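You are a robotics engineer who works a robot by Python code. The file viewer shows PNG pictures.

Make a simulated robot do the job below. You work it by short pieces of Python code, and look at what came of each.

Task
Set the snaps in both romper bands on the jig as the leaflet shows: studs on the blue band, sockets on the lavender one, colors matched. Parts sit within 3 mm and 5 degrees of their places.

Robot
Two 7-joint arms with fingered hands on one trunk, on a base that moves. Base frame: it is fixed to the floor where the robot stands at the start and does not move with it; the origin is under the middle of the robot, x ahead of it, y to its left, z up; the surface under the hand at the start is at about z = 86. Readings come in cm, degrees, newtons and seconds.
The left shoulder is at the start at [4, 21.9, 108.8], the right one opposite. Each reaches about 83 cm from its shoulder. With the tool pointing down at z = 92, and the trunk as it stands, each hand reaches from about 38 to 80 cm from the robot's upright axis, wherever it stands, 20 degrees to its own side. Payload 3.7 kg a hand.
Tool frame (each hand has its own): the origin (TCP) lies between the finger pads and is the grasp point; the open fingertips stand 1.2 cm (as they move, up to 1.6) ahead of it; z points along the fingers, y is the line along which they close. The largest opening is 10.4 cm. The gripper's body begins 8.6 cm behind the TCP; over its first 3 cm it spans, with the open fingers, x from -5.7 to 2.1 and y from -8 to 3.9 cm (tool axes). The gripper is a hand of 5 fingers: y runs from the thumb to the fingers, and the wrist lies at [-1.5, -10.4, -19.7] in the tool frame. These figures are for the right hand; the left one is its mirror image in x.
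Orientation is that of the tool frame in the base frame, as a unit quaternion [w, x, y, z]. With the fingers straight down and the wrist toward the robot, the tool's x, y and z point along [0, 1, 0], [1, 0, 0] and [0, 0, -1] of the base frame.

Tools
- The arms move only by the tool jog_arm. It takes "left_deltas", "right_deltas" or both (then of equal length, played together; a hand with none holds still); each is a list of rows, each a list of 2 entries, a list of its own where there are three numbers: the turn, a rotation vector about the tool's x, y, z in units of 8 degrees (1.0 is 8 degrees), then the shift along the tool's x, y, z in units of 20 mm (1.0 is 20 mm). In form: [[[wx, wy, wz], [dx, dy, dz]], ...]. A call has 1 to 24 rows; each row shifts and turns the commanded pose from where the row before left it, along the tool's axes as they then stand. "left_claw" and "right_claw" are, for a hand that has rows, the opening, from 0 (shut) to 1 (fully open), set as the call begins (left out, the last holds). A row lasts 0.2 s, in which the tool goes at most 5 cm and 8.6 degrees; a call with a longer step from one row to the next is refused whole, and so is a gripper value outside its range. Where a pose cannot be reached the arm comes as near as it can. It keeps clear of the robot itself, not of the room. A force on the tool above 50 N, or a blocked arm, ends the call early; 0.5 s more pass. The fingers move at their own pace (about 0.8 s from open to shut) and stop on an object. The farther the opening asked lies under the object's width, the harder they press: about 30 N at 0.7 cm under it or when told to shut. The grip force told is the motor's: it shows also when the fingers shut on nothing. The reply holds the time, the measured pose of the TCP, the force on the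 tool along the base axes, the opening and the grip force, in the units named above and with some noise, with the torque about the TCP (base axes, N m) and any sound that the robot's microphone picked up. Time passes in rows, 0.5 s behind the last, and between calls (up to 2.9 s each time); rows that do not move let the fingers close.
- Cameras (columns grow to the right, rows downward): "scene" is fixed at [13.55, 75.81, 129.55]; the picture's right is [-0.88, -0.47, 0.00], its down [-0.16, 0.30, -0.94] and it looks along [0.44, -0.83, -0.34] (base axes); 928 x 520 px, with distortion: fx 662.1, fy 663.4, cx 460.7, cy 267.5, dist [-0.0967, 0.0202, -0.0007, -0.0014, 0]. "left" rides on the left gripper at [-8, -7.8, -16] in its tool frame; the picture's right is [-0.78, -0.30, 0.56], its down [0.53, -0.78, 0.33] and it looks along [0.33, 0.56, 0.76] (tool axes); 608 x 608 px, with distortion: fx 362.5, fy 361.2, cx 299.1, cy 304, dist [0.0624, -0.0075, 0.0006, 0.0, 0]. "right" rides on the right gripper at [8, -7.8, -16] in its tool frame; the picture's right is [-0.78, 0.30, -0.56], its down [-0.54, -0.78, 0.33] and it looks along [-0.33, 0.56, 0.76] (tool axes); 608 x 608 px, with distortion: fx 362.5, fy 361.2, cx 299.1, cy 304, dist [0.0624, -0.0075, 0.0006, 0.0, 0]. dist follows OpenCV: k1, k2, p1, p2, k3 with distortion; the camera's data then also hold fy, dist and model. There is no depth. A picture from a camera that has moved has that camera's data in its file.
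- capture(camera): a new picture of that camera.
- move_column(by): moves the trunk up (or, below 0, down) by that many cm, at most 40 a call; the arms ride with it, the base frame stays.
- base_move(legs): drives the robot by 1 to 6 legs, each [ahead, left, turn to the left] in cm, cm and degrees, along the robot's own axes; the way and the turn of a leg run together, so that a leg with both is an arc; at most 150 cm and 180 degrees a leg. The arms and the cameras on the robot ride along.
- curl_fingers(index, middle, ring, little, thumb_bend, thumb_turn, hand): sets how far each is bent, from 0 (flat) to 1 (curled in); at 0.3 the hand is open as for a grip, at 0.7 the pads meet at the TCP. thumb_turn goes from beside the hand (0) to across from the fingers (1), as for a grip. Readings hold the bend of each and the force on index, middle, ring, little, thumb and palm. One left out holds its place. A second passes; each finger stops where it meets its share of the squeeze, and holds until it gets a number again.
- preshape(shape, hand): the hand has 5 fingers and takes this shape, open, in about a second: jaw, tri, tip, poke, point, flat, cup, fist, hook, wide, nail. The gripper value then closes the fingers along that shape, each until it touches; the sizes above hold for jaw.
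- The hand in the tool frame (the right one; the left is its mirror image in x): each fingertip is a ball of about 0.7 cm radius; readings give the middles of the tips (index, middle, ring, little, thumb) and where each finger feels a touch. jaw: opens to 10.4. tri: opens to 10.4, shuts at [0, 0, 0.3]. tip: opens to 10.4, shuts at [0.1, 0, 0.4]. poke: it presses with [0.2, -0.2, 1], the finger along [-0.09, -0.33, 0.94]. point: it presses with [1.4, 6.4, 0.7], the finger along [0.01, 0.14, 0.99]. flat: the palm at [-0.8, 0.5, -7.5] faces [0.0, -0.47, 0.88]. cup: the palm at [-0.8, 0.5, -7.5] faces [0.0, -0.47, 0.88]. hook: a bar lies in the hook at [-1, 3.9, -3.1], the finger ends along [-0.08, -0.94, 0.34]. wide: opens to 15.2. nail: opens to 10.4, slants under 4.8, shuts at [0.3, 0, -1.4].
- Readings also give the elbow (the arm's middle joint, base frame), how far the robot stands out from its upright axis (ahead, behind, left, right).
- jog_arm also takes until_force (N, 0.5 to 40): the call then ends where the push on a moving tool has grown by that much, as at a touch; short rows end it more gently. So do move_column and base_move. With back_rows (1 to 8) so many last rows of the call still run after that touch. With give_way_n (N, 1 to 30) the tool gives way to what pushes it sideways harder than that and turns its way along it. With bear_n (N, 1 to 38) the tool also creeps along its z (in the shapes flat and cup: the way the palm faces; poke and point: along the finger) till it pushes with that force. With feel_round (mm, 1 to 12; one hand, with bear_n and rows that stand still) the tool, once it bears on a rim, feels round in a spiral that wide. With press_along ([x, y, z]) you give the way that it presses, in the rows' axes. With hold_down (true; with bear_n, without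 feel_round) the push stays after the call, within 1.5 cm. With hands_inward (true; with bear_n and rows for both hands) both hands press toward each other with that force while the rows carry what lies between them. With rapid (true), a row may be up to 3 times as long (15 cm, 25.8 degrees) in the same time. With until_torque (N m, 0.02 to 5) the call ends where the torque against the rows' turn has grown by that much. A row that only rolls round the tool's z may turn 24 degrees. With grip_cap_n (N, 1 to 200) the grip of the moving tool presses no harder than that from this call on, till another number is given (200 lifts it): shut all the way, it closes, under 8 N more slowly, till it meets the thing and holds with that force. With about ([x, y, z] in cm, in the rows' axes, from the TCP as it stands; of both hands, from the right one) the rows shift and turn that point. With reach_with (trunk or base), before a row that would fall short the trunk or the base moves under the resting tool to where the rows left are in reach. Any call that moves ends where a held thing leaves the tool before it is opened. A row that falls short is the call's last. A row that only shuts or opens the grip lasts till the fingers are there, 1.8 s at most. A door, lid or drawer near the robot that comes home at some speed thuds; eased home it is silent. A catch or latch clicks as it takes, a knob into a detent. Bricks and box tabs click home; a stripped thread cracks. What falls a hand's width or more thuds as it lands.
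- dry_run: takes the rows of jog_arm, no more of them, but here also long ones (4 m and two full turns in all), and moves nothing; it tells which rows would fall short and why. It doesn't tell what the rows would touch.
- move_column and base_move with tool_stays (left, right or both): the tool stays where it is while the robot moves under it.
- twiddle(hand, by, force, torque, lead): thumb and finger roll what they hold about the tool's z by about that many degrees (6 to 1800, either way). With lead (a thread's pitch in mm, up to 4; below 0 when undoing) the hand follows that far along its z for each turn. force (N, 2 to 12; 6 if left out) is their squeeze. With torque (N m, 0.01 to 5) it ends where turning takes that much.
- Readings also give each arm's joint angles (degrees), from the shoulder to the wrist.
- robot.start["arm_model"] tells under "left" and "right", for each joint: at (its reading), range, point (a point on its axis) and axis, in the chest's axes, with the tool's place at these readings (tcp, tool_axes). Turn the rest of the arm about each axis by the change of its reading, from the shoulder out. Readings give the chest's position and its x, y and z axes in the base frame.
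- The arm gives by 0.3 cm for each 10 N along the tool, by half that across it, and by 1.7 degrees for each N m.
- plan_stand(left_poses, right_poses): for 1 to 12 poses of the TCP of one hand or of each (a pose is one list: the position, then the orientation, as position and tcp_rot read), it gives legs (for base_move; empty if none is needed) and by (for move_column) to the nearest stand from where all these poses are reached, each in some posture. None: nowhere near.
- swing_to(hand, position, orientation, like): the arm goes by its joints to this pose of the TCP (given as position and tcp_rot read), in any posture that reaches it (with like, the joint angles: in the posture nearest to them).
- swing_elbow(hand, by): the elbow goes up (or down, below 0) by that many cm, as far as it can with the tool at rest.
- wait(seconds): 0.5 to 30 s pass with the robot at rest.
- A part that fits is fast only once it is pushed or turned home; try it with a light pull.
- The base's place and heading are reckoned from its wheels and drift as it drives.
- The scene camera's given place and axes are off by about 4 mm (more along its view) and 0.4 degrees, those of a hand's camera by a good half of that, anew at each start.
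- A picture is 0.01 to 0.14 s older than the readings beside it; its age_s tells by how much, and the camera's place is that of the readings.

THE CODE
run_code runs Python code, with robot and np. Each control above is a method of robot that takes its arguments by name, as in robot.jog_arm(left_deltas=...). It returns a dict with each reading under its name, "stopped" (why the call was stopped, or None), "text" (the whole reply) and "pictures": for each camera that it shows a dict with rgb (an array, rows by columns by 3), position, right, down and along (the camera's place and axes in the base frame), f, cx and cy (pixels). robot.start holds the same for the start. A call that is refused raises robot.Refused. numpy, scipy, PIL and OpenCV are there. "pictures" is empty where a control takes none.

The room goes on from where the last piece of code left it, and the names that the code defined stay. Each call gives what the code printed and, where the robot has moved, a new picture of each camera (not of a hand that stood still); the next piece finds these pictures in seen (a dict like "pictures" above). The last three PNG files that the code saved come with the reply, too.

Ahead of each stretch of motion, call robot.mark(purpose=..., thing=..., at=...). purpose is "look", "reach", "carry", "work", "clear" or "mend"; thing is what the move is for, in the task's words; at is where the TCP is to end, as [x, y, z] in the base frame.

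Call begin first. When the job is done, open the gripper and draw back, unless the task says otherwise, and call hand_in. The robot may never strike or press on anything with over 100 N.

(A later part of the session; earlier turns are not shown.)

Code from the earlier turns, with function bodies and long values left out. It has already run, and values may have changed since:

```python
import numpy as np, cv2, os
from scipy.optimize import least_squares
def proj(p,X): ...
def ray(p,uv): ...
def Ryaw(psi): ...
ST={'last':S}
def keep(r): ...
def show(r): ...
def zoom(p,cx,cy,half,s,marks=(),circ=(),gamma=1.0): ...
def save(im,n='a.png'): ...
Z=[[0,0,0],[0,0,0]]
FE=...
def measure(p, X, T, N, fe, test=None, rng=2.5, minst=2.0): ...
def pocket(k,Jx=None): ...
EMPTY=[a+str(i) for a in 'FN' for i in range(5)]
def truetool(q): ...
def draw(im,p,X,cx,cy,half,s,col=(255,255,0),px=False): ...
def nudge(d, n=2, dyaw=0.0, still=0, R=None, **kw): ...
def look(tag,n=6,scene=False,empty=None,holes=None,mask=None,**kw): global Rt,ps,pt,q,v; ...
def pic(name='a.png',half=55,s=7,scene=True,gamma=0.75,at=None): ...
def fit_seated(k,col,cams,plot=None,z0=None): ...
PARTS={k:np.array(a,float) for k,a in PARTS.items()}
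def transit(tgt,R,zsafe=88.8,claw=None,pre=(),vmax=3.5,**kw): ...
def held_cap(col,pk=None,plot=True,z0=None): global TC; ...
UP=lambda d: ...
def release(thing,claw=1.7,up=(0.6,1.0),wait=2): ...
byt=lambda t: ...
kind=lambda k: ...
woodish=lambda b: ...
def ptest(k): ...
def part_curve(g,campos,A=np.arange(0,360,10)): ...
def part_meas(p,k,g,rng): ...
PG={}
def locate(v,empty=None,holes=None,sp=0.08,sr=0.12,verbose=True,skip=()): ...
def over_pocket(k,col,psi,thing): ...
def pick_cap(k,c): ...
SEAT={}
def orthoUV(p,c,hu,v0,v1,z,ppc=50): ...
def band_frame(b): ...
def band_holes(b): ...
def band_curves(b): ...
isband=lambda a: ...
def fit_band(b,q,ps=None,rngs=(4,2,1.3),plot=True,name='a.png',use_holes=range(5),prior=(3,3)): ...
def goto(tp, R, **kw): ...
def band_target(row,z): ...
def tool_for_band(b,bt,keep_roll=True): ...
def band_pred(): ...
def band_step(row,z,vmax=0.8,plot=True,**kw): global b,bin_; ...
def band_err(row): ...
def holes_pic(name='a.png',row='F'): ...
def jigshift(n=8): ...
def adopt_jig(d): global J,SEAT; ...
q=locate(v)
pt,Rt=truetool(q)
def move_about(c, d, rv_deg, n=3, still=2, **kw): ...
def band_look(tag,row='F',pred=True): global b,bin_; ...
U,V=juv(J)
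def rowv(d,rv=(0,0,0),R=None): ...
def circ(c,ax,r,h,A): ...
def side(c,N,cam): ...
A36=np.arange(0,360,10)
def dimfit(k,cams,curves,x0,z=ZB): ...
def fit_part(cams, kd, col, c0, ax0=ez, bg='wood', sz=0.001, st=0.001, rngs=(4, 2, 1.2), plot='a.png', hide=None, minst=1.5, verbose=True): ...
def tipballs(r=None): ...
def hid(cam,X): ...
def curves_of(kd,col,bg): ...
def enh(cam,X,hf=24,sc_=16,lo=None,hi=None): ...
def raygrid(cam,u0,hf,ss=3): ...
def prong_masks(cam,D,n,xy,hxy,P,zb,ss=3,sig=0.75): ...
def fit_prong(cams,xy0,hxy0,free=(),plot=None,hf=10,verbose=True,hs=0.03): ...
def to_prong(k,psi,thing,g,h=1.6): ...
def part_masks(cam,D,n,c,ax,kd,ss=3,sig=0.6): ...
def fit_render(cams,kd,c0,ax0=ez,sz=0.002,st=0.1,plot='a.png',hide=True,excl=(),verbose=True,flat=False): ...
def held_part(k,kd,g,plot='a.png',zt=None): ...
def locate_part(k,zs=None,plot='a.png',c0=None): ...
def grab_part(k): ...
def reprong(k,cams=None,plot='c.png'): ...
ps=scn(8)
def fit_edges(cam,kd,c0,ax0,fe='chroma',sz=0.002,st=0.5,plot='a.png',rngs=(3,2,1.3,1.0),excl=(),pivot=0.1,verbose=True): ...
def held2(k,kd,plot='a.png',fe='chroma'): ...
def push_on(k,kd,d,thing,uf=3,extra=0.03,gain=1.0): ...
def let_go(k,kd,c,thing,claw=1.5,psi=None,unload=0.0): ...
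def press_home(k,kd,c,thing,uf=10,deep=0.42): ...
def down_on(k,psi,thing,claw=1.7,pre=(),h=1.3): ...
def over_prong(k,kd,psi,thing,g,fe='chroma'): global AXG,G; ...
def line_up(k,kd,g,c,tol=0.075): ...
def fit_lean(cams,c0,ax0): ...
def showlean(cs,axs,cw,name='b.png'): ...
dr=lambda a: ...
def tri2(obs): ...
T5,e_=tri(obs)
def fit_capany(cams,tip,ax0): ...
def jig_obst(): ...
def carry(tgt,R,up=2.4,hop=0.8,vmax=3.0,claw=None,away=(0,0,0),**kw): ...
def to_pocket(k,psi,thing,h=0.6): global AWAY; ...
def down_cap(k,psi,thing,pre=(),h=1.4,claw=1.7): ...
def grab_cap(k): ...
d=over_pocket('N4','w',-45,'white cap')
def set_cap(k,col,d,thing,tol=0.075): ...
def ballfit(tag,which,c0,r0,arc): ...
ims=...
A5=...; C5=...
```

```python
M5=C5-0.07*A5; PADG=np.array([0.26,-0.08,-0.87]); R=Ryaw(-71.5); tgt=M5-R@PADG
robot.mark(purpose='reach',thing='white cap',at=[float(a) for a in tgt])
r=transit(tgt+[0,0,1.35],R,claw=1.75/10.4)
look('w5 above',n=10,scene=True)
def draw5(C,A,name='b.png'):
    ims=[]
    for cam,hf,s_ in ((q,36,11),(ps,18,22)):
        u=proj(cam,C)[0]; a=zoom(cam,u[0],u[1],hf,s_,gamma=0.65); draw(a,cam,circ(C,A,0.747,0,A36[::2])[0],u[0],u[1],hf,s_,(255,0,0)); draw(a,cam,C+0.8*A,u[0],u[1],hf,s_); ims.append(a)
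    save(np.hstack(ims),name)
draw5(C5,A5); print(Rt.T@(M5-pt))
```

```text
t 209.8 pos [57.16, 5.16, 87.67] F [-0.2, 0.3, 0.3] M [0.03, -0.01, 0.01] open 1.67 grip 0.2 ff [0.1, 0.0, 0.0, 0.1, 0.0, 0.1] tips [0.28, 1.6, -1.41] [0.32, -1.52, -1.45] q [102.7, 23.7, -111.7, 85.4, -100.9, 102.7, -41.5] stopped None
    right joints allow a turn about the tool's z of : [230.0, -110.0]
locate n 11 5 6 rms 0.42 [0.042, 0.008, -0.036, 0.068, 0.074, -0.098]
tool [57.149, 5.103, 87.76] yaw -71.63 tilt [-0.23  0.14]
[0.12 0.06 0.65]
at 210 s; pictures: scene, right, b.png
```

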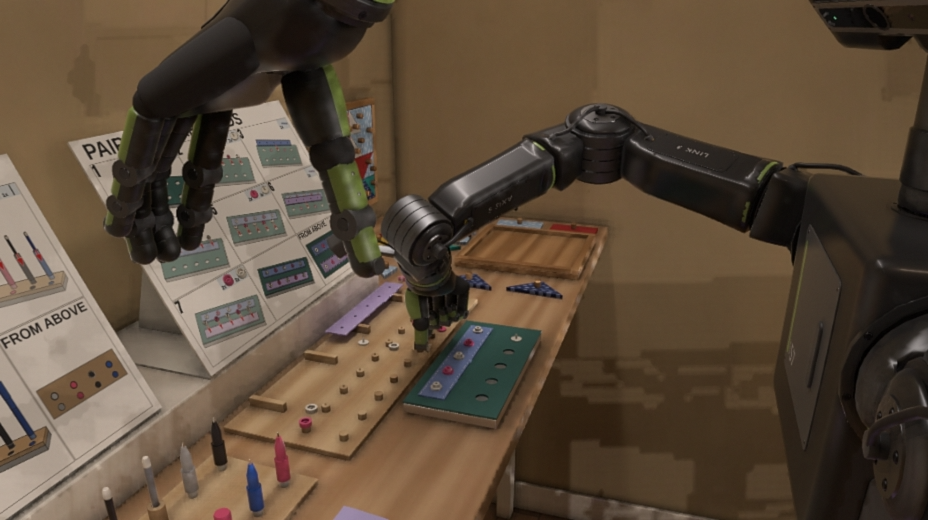

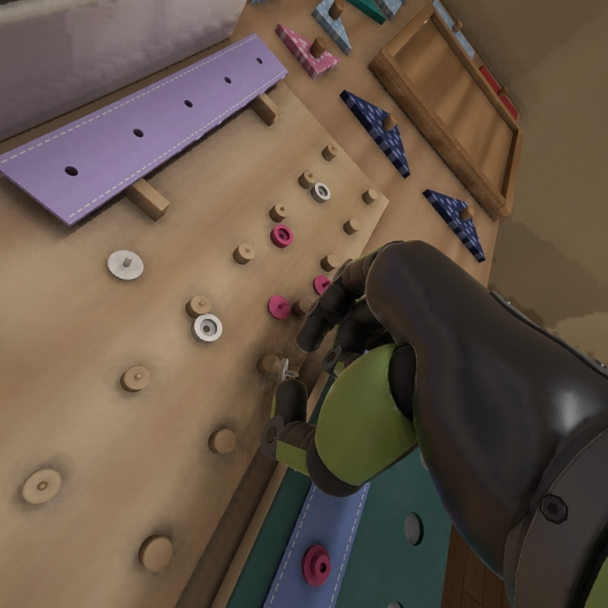

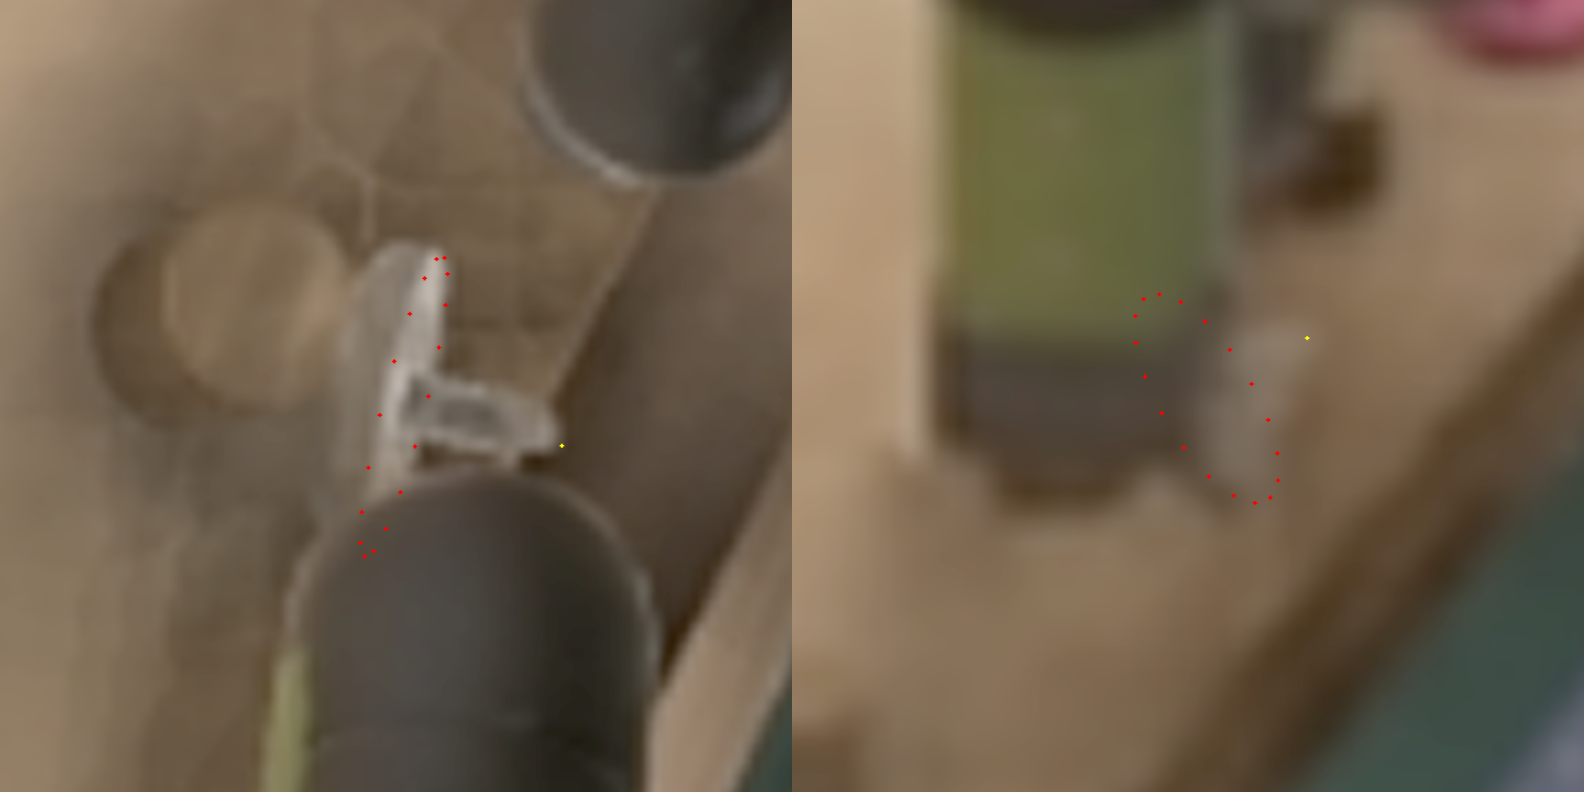

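```python
M5=M5+Rt@[0,0.03,0]; PADG=np.array([0.26,-0.03,-0.87])
d=M5-(pt+Rt@PADG); print(d)
rows=[rowv(np.r_[d[:2]*0.8,d[2]*0.35]),rowv(np.r_[d[:2]*0.2,d[2]*0.4]),rowv([0,0,d[2]*0.25])]
r=keep(robot.jog_arm(right_deltas=rows,until_force=3,right_claw=2.15/10.4)); show(r)
look('w5 down',n=10,scene=True); draw5(C5,A5); print(Rt.T@(M5-pt))
```

```text
[-0.1  -0.16 -1.52]
t 210.9 pos [56.84, 4.91, 86.26] F [-0.2, -0.2, 0.6] M [-0.01, -0.01, -0.03] open 2.05 grip 0.1 ff [0.7, 0.0, 0.0, 0.1, 0.0, 0.0] tips [0.31, 1.71, -1.41] [0.3, -1.86, -1.46] q [101.2, 23.8, -112.4, 85.9, -101.9, 101.6, -40.4] stopped None
    right_touch : [[0.05, 3.78, -1.86], None, None, None, None]
    right joints allow a turn about the tool's z of : [230.0, -110.0]
locate n 6 5 5 rms 0.47 [0.145, -0.041, 0.03, 0.009, 0.045, -0.051]
tool [56.977, 4.971, 86.214] yaw -71.58 tilt [-0.28  0.01]
[ 0.32  0.02 -0.9 ]
at 211 s; pictures: scene, right, b.png
```

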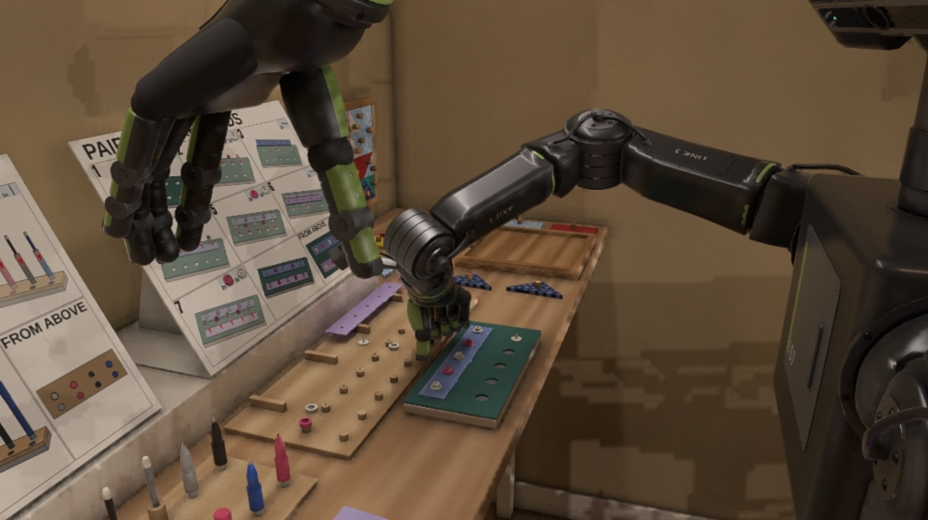

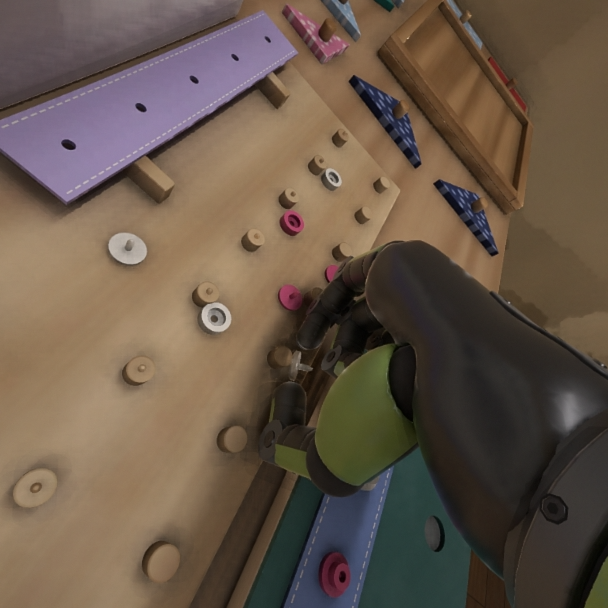

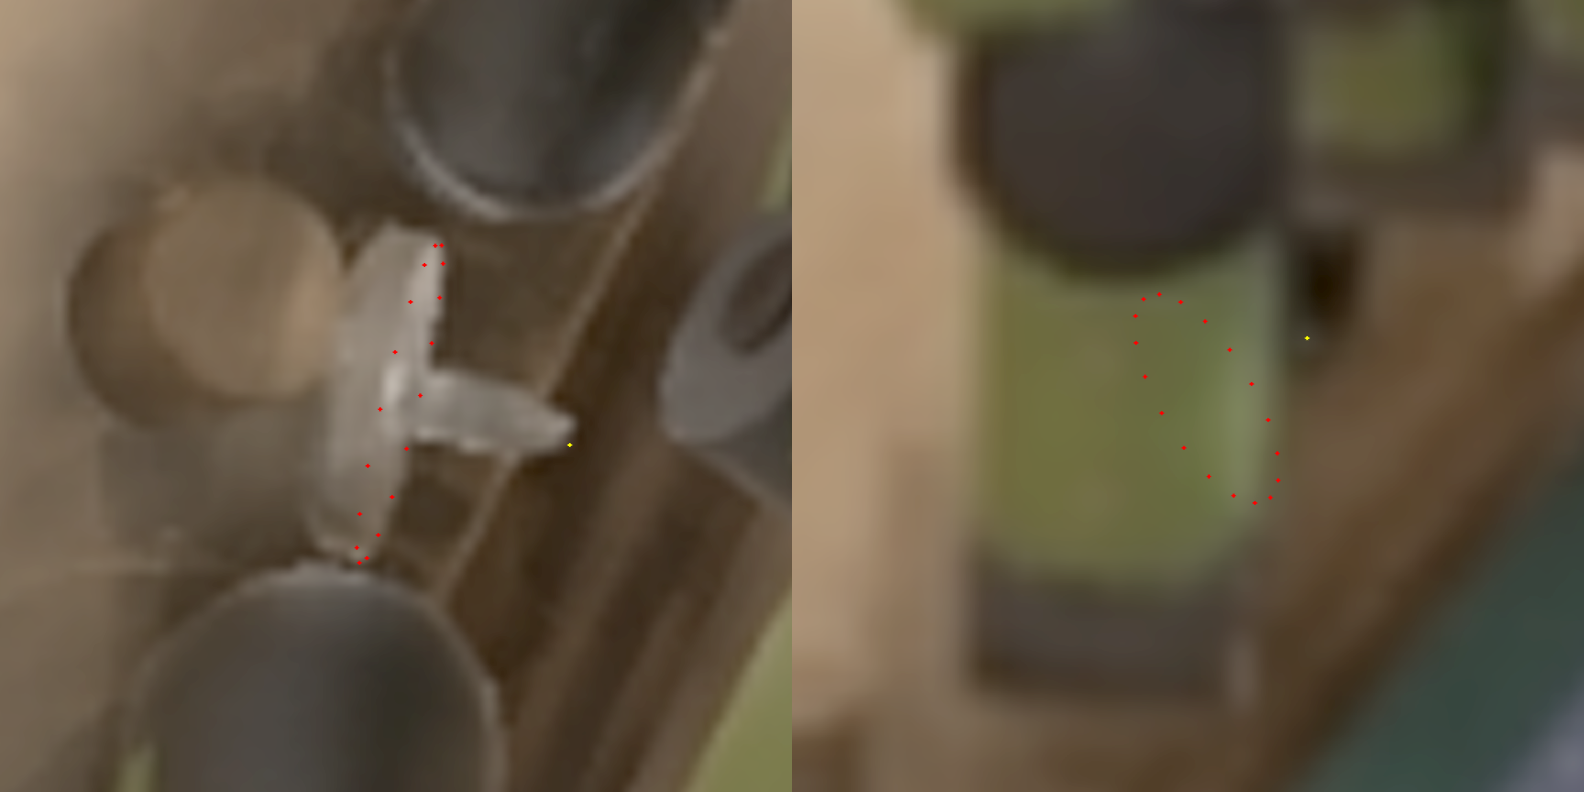

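```python
r=nudge(Rt@[0.12,0.02,0]+[0,0,0.03],n=1)
look('w5 down2',n=10,scene=True); t=Rt.T@(M5-pt); print(t)
if 0.17<t[0]<0.29:
    r=keep(robot.jog_arm(right_deltas=[Z]*3,right_claw=0,grip_cap_n=3)); show(r)
    look('w5 shut',n=10,scene=True)
draw5(C5,A5)
```

```text
t 211.6 pos [56.94, 4.91, 86.43] F [-1.7, 0.4, 1.1] M [-0.02, 0.01, -0.02] open 2.12 grip 0.0 ff [2.0, 0.1, 0.1, 0.1, 0.0, 0.1] tips [0.1, 1.81, -1.42] [0.3, -1.86, -1.46] q [101.2, 23.7, -112.4, 85.5, -101.9, 101.6, -40.6] stopped None
    right_touch : [[0.13, 3.86, -1.7], None, None, None, None]
    right joints allow a turn about the tool's z of : [240.0, -110.0]
locate n 9 5 5 rms 0.42 [0.128, -0.059, -0.069, -0.046, 0.156, 0.035]
tool [57.079, 5.002, 86.241] yaw -71.61 tilt [-0.23  0.06]
[ 0.21  0.02 -0.87]
t 212.9 pos [56.98, 4.92, 86.41] F [0.2, -0.7, 0.2] M [0.05, -0.01, 0.02] open 0.91 grip 2.8 ff [3.6, 0.0, 0.1, 0.0, 3.5, 0.0] tips [0.25, 1.1, -1.3] [0.17, -1.4, -1.41] q [101.1, 23.7, -112.4, 85.5, -101.9, 101.5, -40.7] stopped None
    right_mean force : [-0.22, 0.12, 0.34]
    right_touch : [[0.26, 0.58, -1.29], None, None, None, [0.24, -0.86, -1.34]]
    right joints allow a turn about the tool's z of : [240.0, -110.0]
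locate n 8 5 5 rms 0.46 [0.138, -0.057, -0.077, -0.059, 0.167, 0.026]
tool [57.123, 5.011, 86.21] yaw -71.58 tilt [-0.26  0.1 ]
at 213 s; pictures: scene, right, b.png
```

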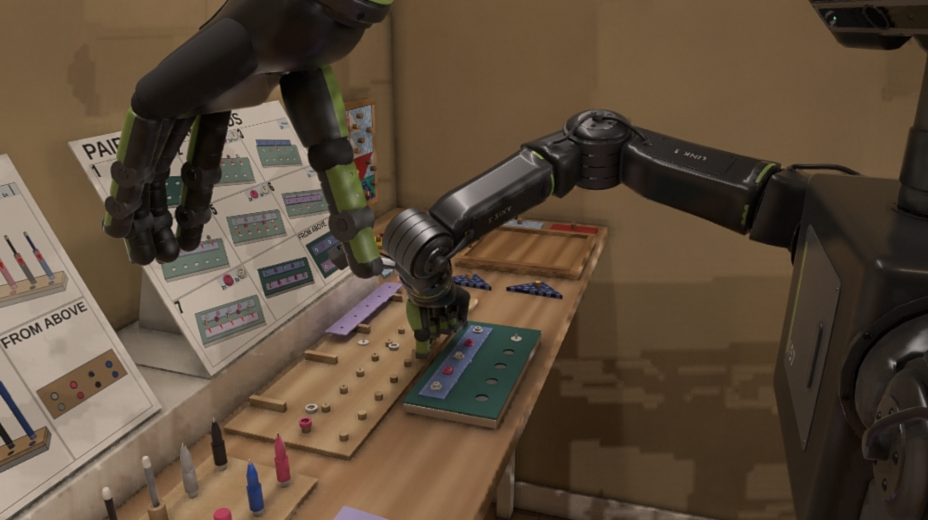

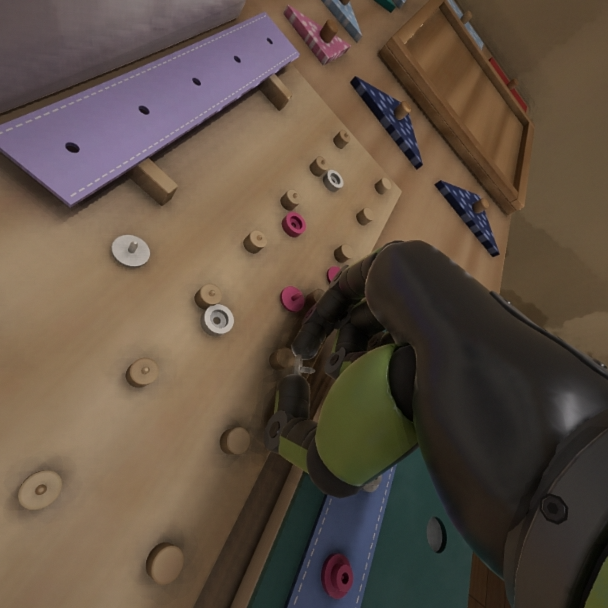

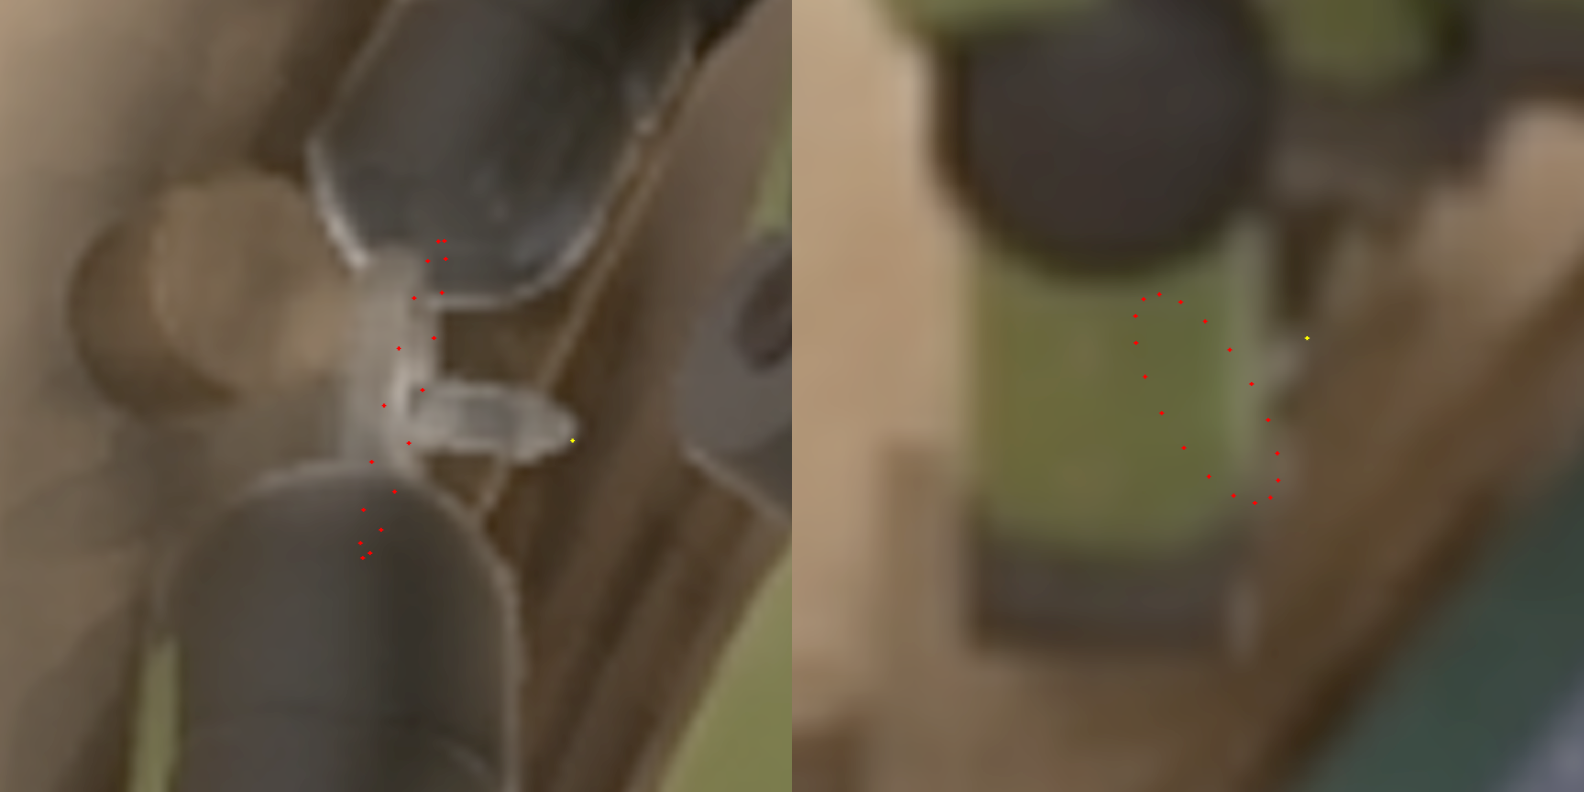

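```python
del PARTS['w5']
G5=Rt.T@(M5-pt)+[0.02,-0.08,0]; AX5=Rt.T@A5; print(G5,AX5)
R=Ryaw(-55); tgt=pocket('N2')-0.25*R[:,0]+[0,0,0.61+0.9]-R@G5
robot.mark(purpose='carry',thing='white cap',at=[float(a) for a in tgt-[0,0,1.05]])
r=carry(tgt,R,up=2.7,hop=0.7,vmax=2.5,away=-0.25*Rt[:,0])
look('N2 above',n=12,scene=True,empty=[a for a in EMPTY if a!='N2']); A_=Rt@AX5; draw5(pt+Rt@G5+0.07*A_,A_)
```

```text
[ 0.19 -0.07 -0.9 ] [-0.82  0.03 -0.58]
t 215.4 pos [45.27, 4.83, 87.96] F [-0.4, 0.7, 0.0] M [0.01, 0.02, -0.03] open 0.89 grip 2.9 ff [2.2, 0.0, 0.0, 0.1, 2.2, 0.0] tips [0.25, 1.1, -1.3] [0.2, -1.23, -1.63] q [110.3, 31.2, -115.1, 120.3, -100.9, 101.1, -30.9] stopped None
    right_touch : [[0.39, 0.58, -0.73], None, None, None, [0.4, -0.77, -1.21]]
    right joints allow a turn about the tool's z of : [240.0, -110.0]
locate n 123 0 6 rms 0.44 [0.063, 0.055, -0.022, 0.042, -0.034, 0.052]
tool [45.346, 5.017, 87.861] yaw -54.94 tilt [0.08 0.02]
at 215 s; pictures: scene, right, b.png
```

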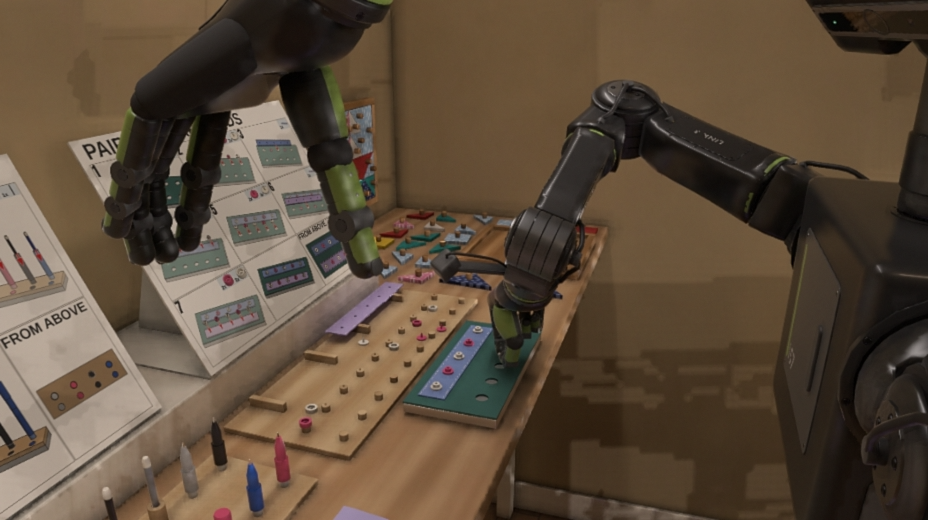

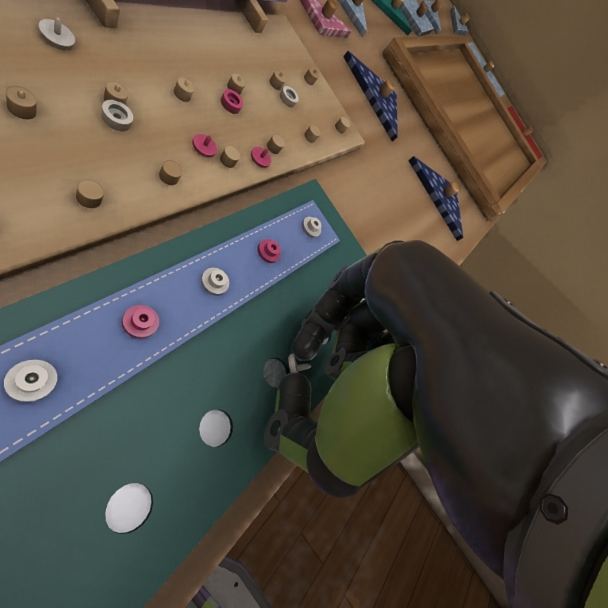

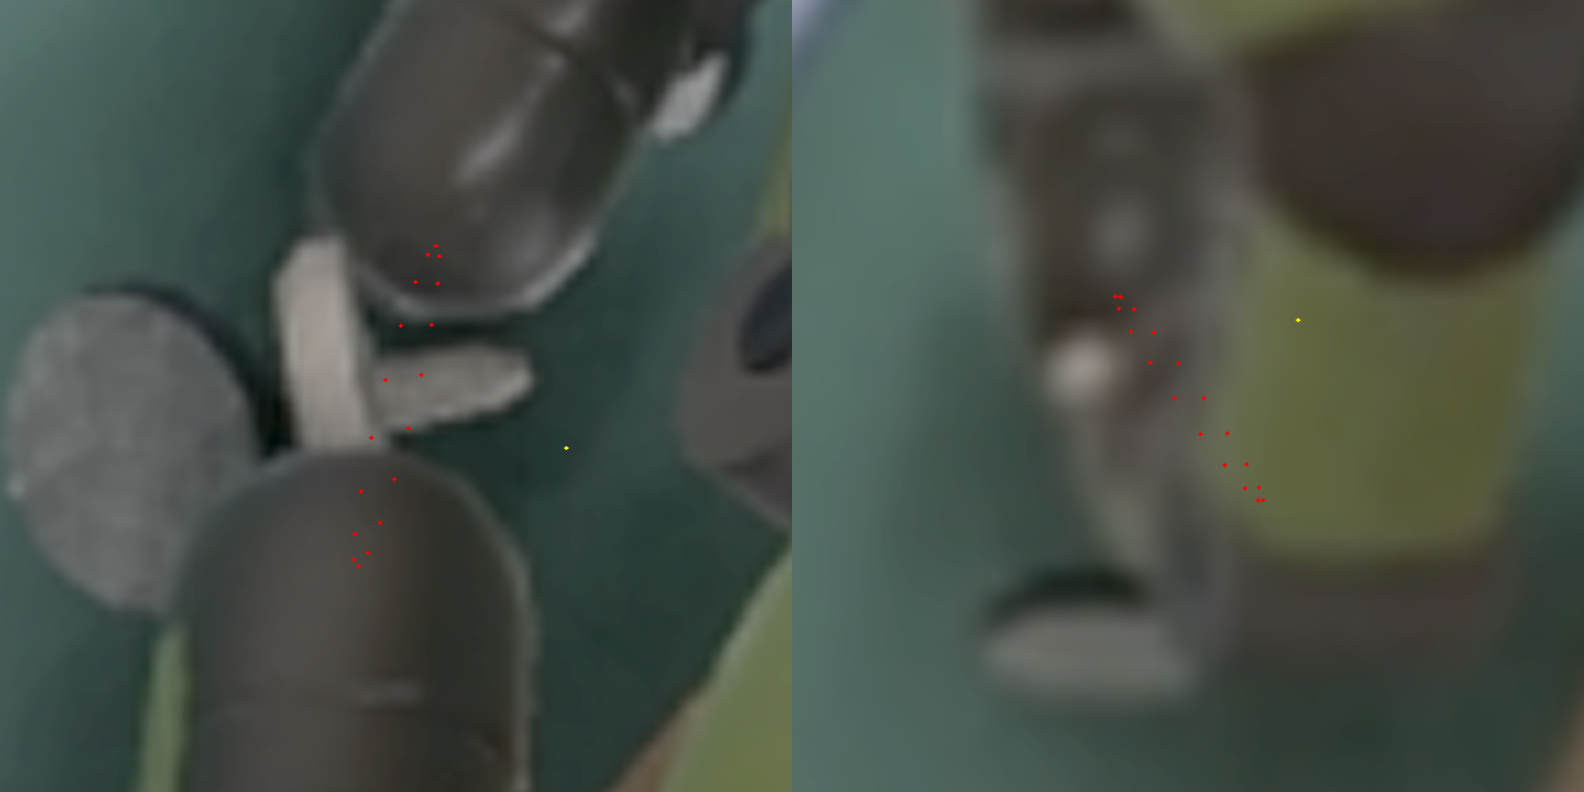

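```python
C_=pt+Rt@G5+0.07*A_; u=proj(q,C_)[0]; x0,y0=round(u[0]-36),round(u[1]-36)
px=lambda a_,b_:np.array([x0-.5+a_/11,y0-.5+b_/11])
ims=[]; cand=[]
for zt in (-0.95,-0.8,-0.65):
    D=ray(q,px(362,396))[0]; t=(zt-(Rt.T@(q['position']-pt))[2])/(Rt.T@D)[2]; C=q['position']+t*D
    D2=ray(q,px(530,375))[0]; w=C-q['position']; t0=w@D2; h2=0.8**2-(w@w-t0**2); 
    for sg in (0,):
        T=q['position']+(t0-0.03)*D2; A=(T-C)/np.linalg.norm(T-C); print(zt,'len',np.linalg.norm(T-C).round(2),'centre in tool',np.round(Rt.T@(C-pt),2),'axis',np.round(Rt.T@A,2),'tilt',np.degrees(np.arccos(A[2])).round(0)); cand.append((C,A))
    row=[]
    for cam,hf,s_ in ((q,24,10),(ps,12,20)):
        u=proj(cam,C_)[0]; a=zoom(cam,u[0],u[1],hf,s_,gamma=0.6)
        for r_,h_ in ((0.747,0),(0.747,-0.12),(0.6,-0.25)): draw(a,cam,circ(C,A,r_,h_,A36[::2])[0],u[0],u[1],hf,s_,(255,0,0))
        row.append(a)
    ims.append(np.vstack(row))
save(np.hstack(ims),'b.png')
```

```text
-0.95 len 0.78 centre in tool [ 0.32 -0.13 -0.95] axis [-0.68  0.37 -0.63] tilt 51.0
-0.8 len 0.78 centre in tool [ 0.25 -0.05 -0.8 ] axis [-0.68  0.37 -0.63] tilt 51.0
-0.65 len 0.79 centre in tool [ 0.17  0.02 -0.65] axis [-0.68  0.37 -0.63] tilt 51.0
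at 215 s; pictures: b.png
```

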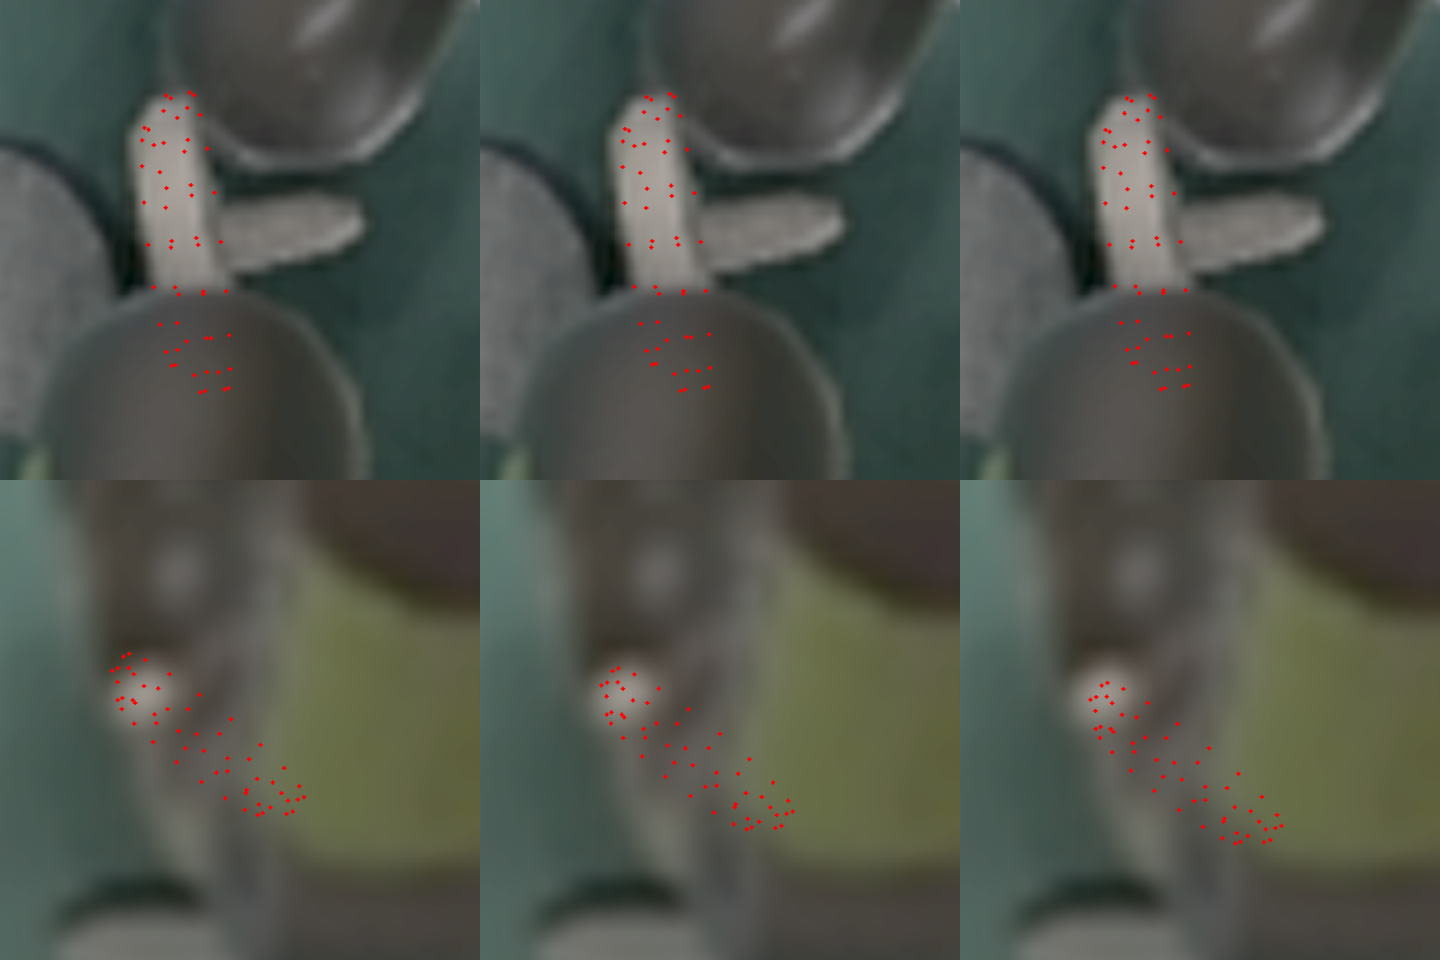

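```python
G5=np.array([0.26,-0.06,-0.82]); AX5=np.array([-0.68,0.37,-0.633]); e5=Rt@np.array([-0.878,0.478,0])
tgtC=pocket('N2')+0.22*e5+[0,0,0.36+0.06]; d=tgtC-(pt+Rt@G5); print(d)
r=nudge(np.r_[d[:2],d[2]+0.35],n=2,until_force=3)
look('N2 low',n=10,scene=True,empty=[a for a in EMPTY if a!='N2']); draw5(pt+Rt@G5,Rt@AX5); print(tgtC-(pt+Rt@G5))
```

```text
[ 0.07  0.1  -0.92]
t 216.1 pos [45.52, 5.09, 87.41] F [-0.5, 0.2, 0.6] M [0.0, 0.01, 0.03] open 0.89 grip 3.1 ff [2.2, 0.0, 0.0, 0.0, 2.1, 0.0] tips [0.25, 1.1, -1.3] [0.2, -1.23, -1.63] q [109.5, 30.8, -115.4, 119.7, -101.5, 100.7, -30.6] stopped None
    right_touch : [[0.41, 0.57, -0.73], None, None, None, [0.34, -0.84, -1.12]]
    right joints allow a turn about the tool's z of : [240.0, -110.0]
locate n 121 0 6 rms 0.38 [0.032, 0.015, -0.115, 0.098, -0.035, -0.047]
tool [45.497, 5.139, 87.215] yaw -55.04 tilt [-0.02  0.05]
[-0.09 -0.03 -0.27]
at 216 s; pictures: scene, right, b.png
```

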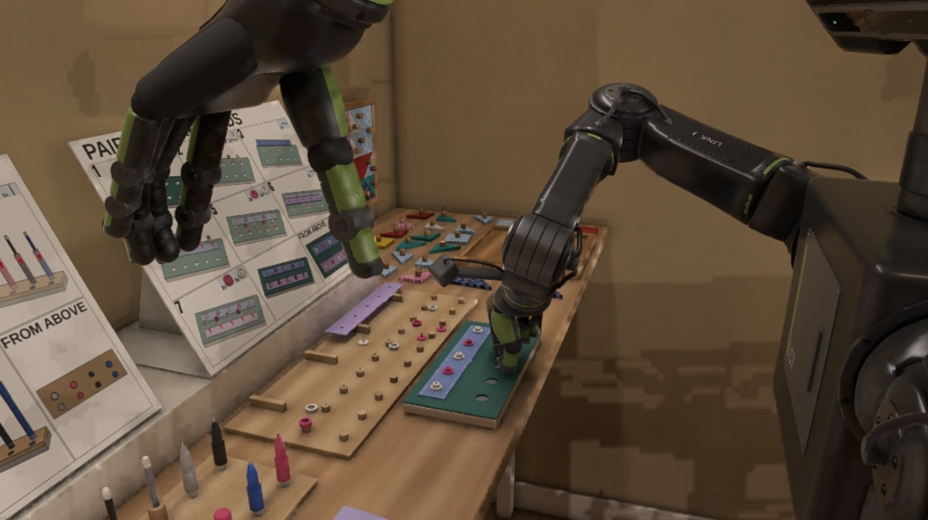

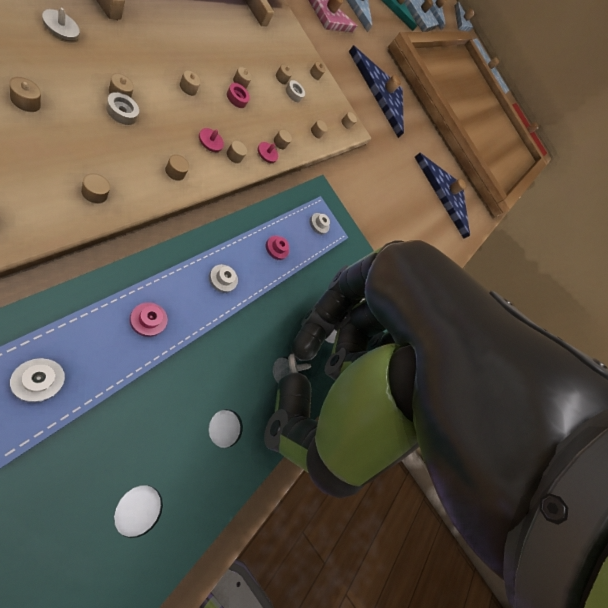

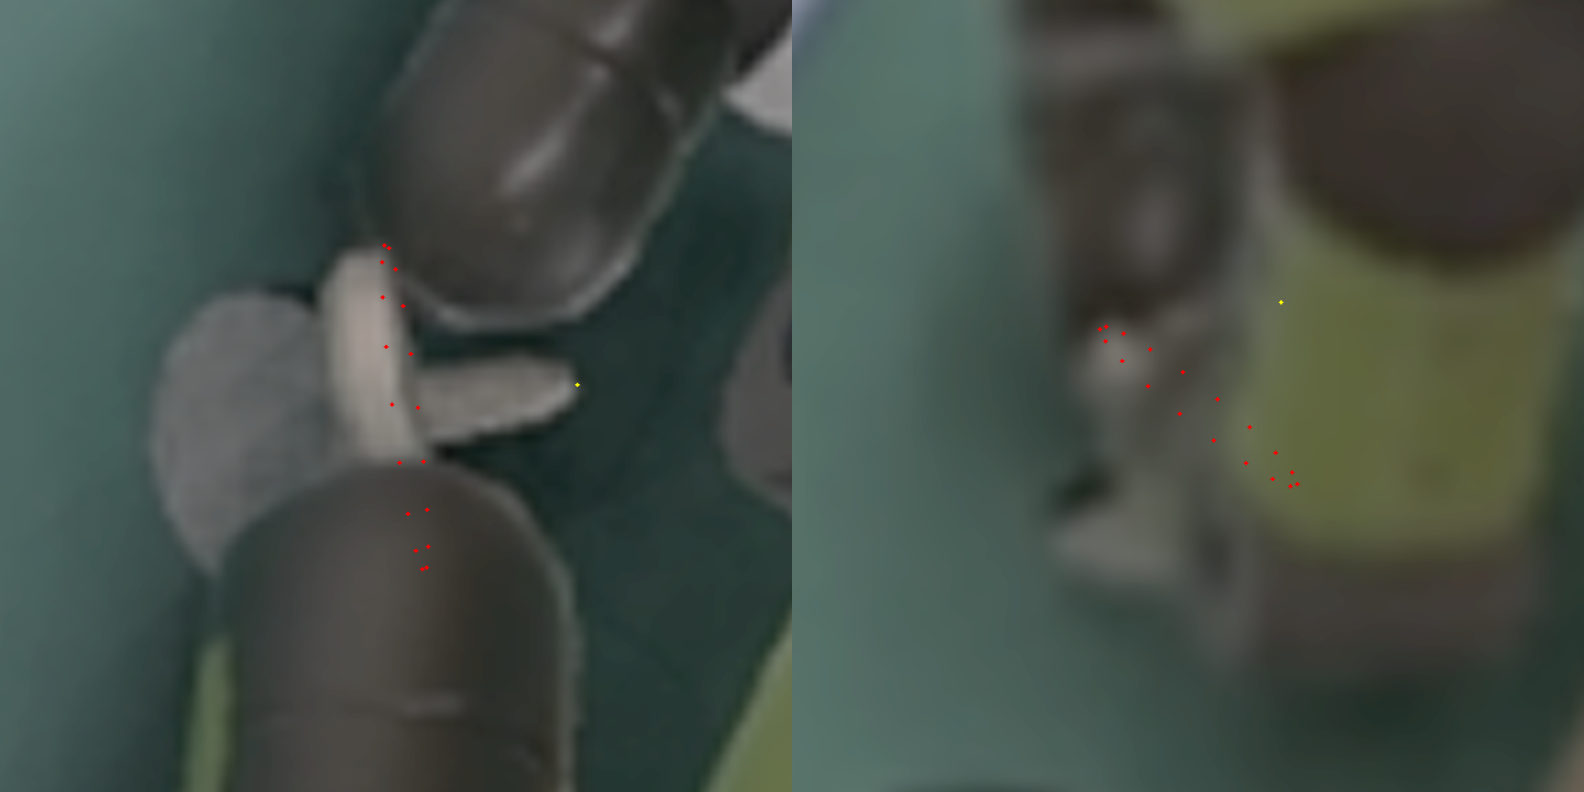

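```python
r=nudge([-0.11,-0.03,-0.27],n=2,until_force=3)
look('N2 in',n=10,scene=True,empty=[a for a in EMPTY if a!='N2']); draw5(pt+Rt@G5,Rt@AX5,'a.png'); d=tgtC-(pt+Rt@G5); print(d)
if np.hypot(*d[:2])<0.1 and d[2]>-0.12:
    r=release('white cap',claw=1.9,up=(0.6,0.8),wait=2); EMPTY.remove('N2')
    look('N2 done',n=10,scene=True); z=fit_seated('N2','w',[q,ps]); pic('b.png',at=pocket('N2'),half=35,s=9)
```

```text
t 216.9 pos [45.29, 5.21, 87.15] F [-0.9, -1.0, 2.4] M [-0.04, -0.03, 0.0] open 0.9 grip 2.8 ff [3.6, 0.0, 0.0, 0.1, 2.4, 0.0] tips [0.25, 1.1, -1.3] [0.2, -1.23, -1.63] q [109.2, 30.7, -115.6, 119.9, -101.9, 100.6, -30.2] stopped None
    right_touch : [[0.56, 0.88, -0.68], None, None, None, [0.28, -0.84, -1.32]]
    right joints allow a turn about the tool's z of : [240.0, -110.0]
locate n 120 0 6 rms 0.36 [0.095, -0.007, 0.024, 0.05, -0.072, -0.02]
tool [45.401, 5.15, 86.987] yaw -55.03 tilt [0.04 0.03]
[ 0.01 -0.04 -0.05]
t 218.9 pos [45.27, 5.03, 88.35] F [0.0, 0.8, 0.0] M [-0.02, -0.03, 0.0] open 1.9 grip 0.1 ff [0.0, 0.0, 0.0, 0.0, 0.1, 0.0] tips [0.3, 1.66, -1.31] [0.19, -1.77, -1.55] q [111.6, 30.9, -115.5, 120.0, -99.8, 100.7, -31.3] stopped None
    right joints allow a turn about the tool's z of : [240.0, -110.0]
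locate n 121 0 6 rms 0.40 [0.004, -0.107, -0.005, 0.063, 0.109, -0.108]
tool [45.47, 5.076, 88.375] yaw -54.99 tilt [0.02 0.05]
N2 off [0.023, 0.031, 0.002] tilt [-1.65 -0.36] n [np.int64(43), np.int64(29)] rms 1.09
at 219 s; pictures: scene, right, a.png, b.png
```

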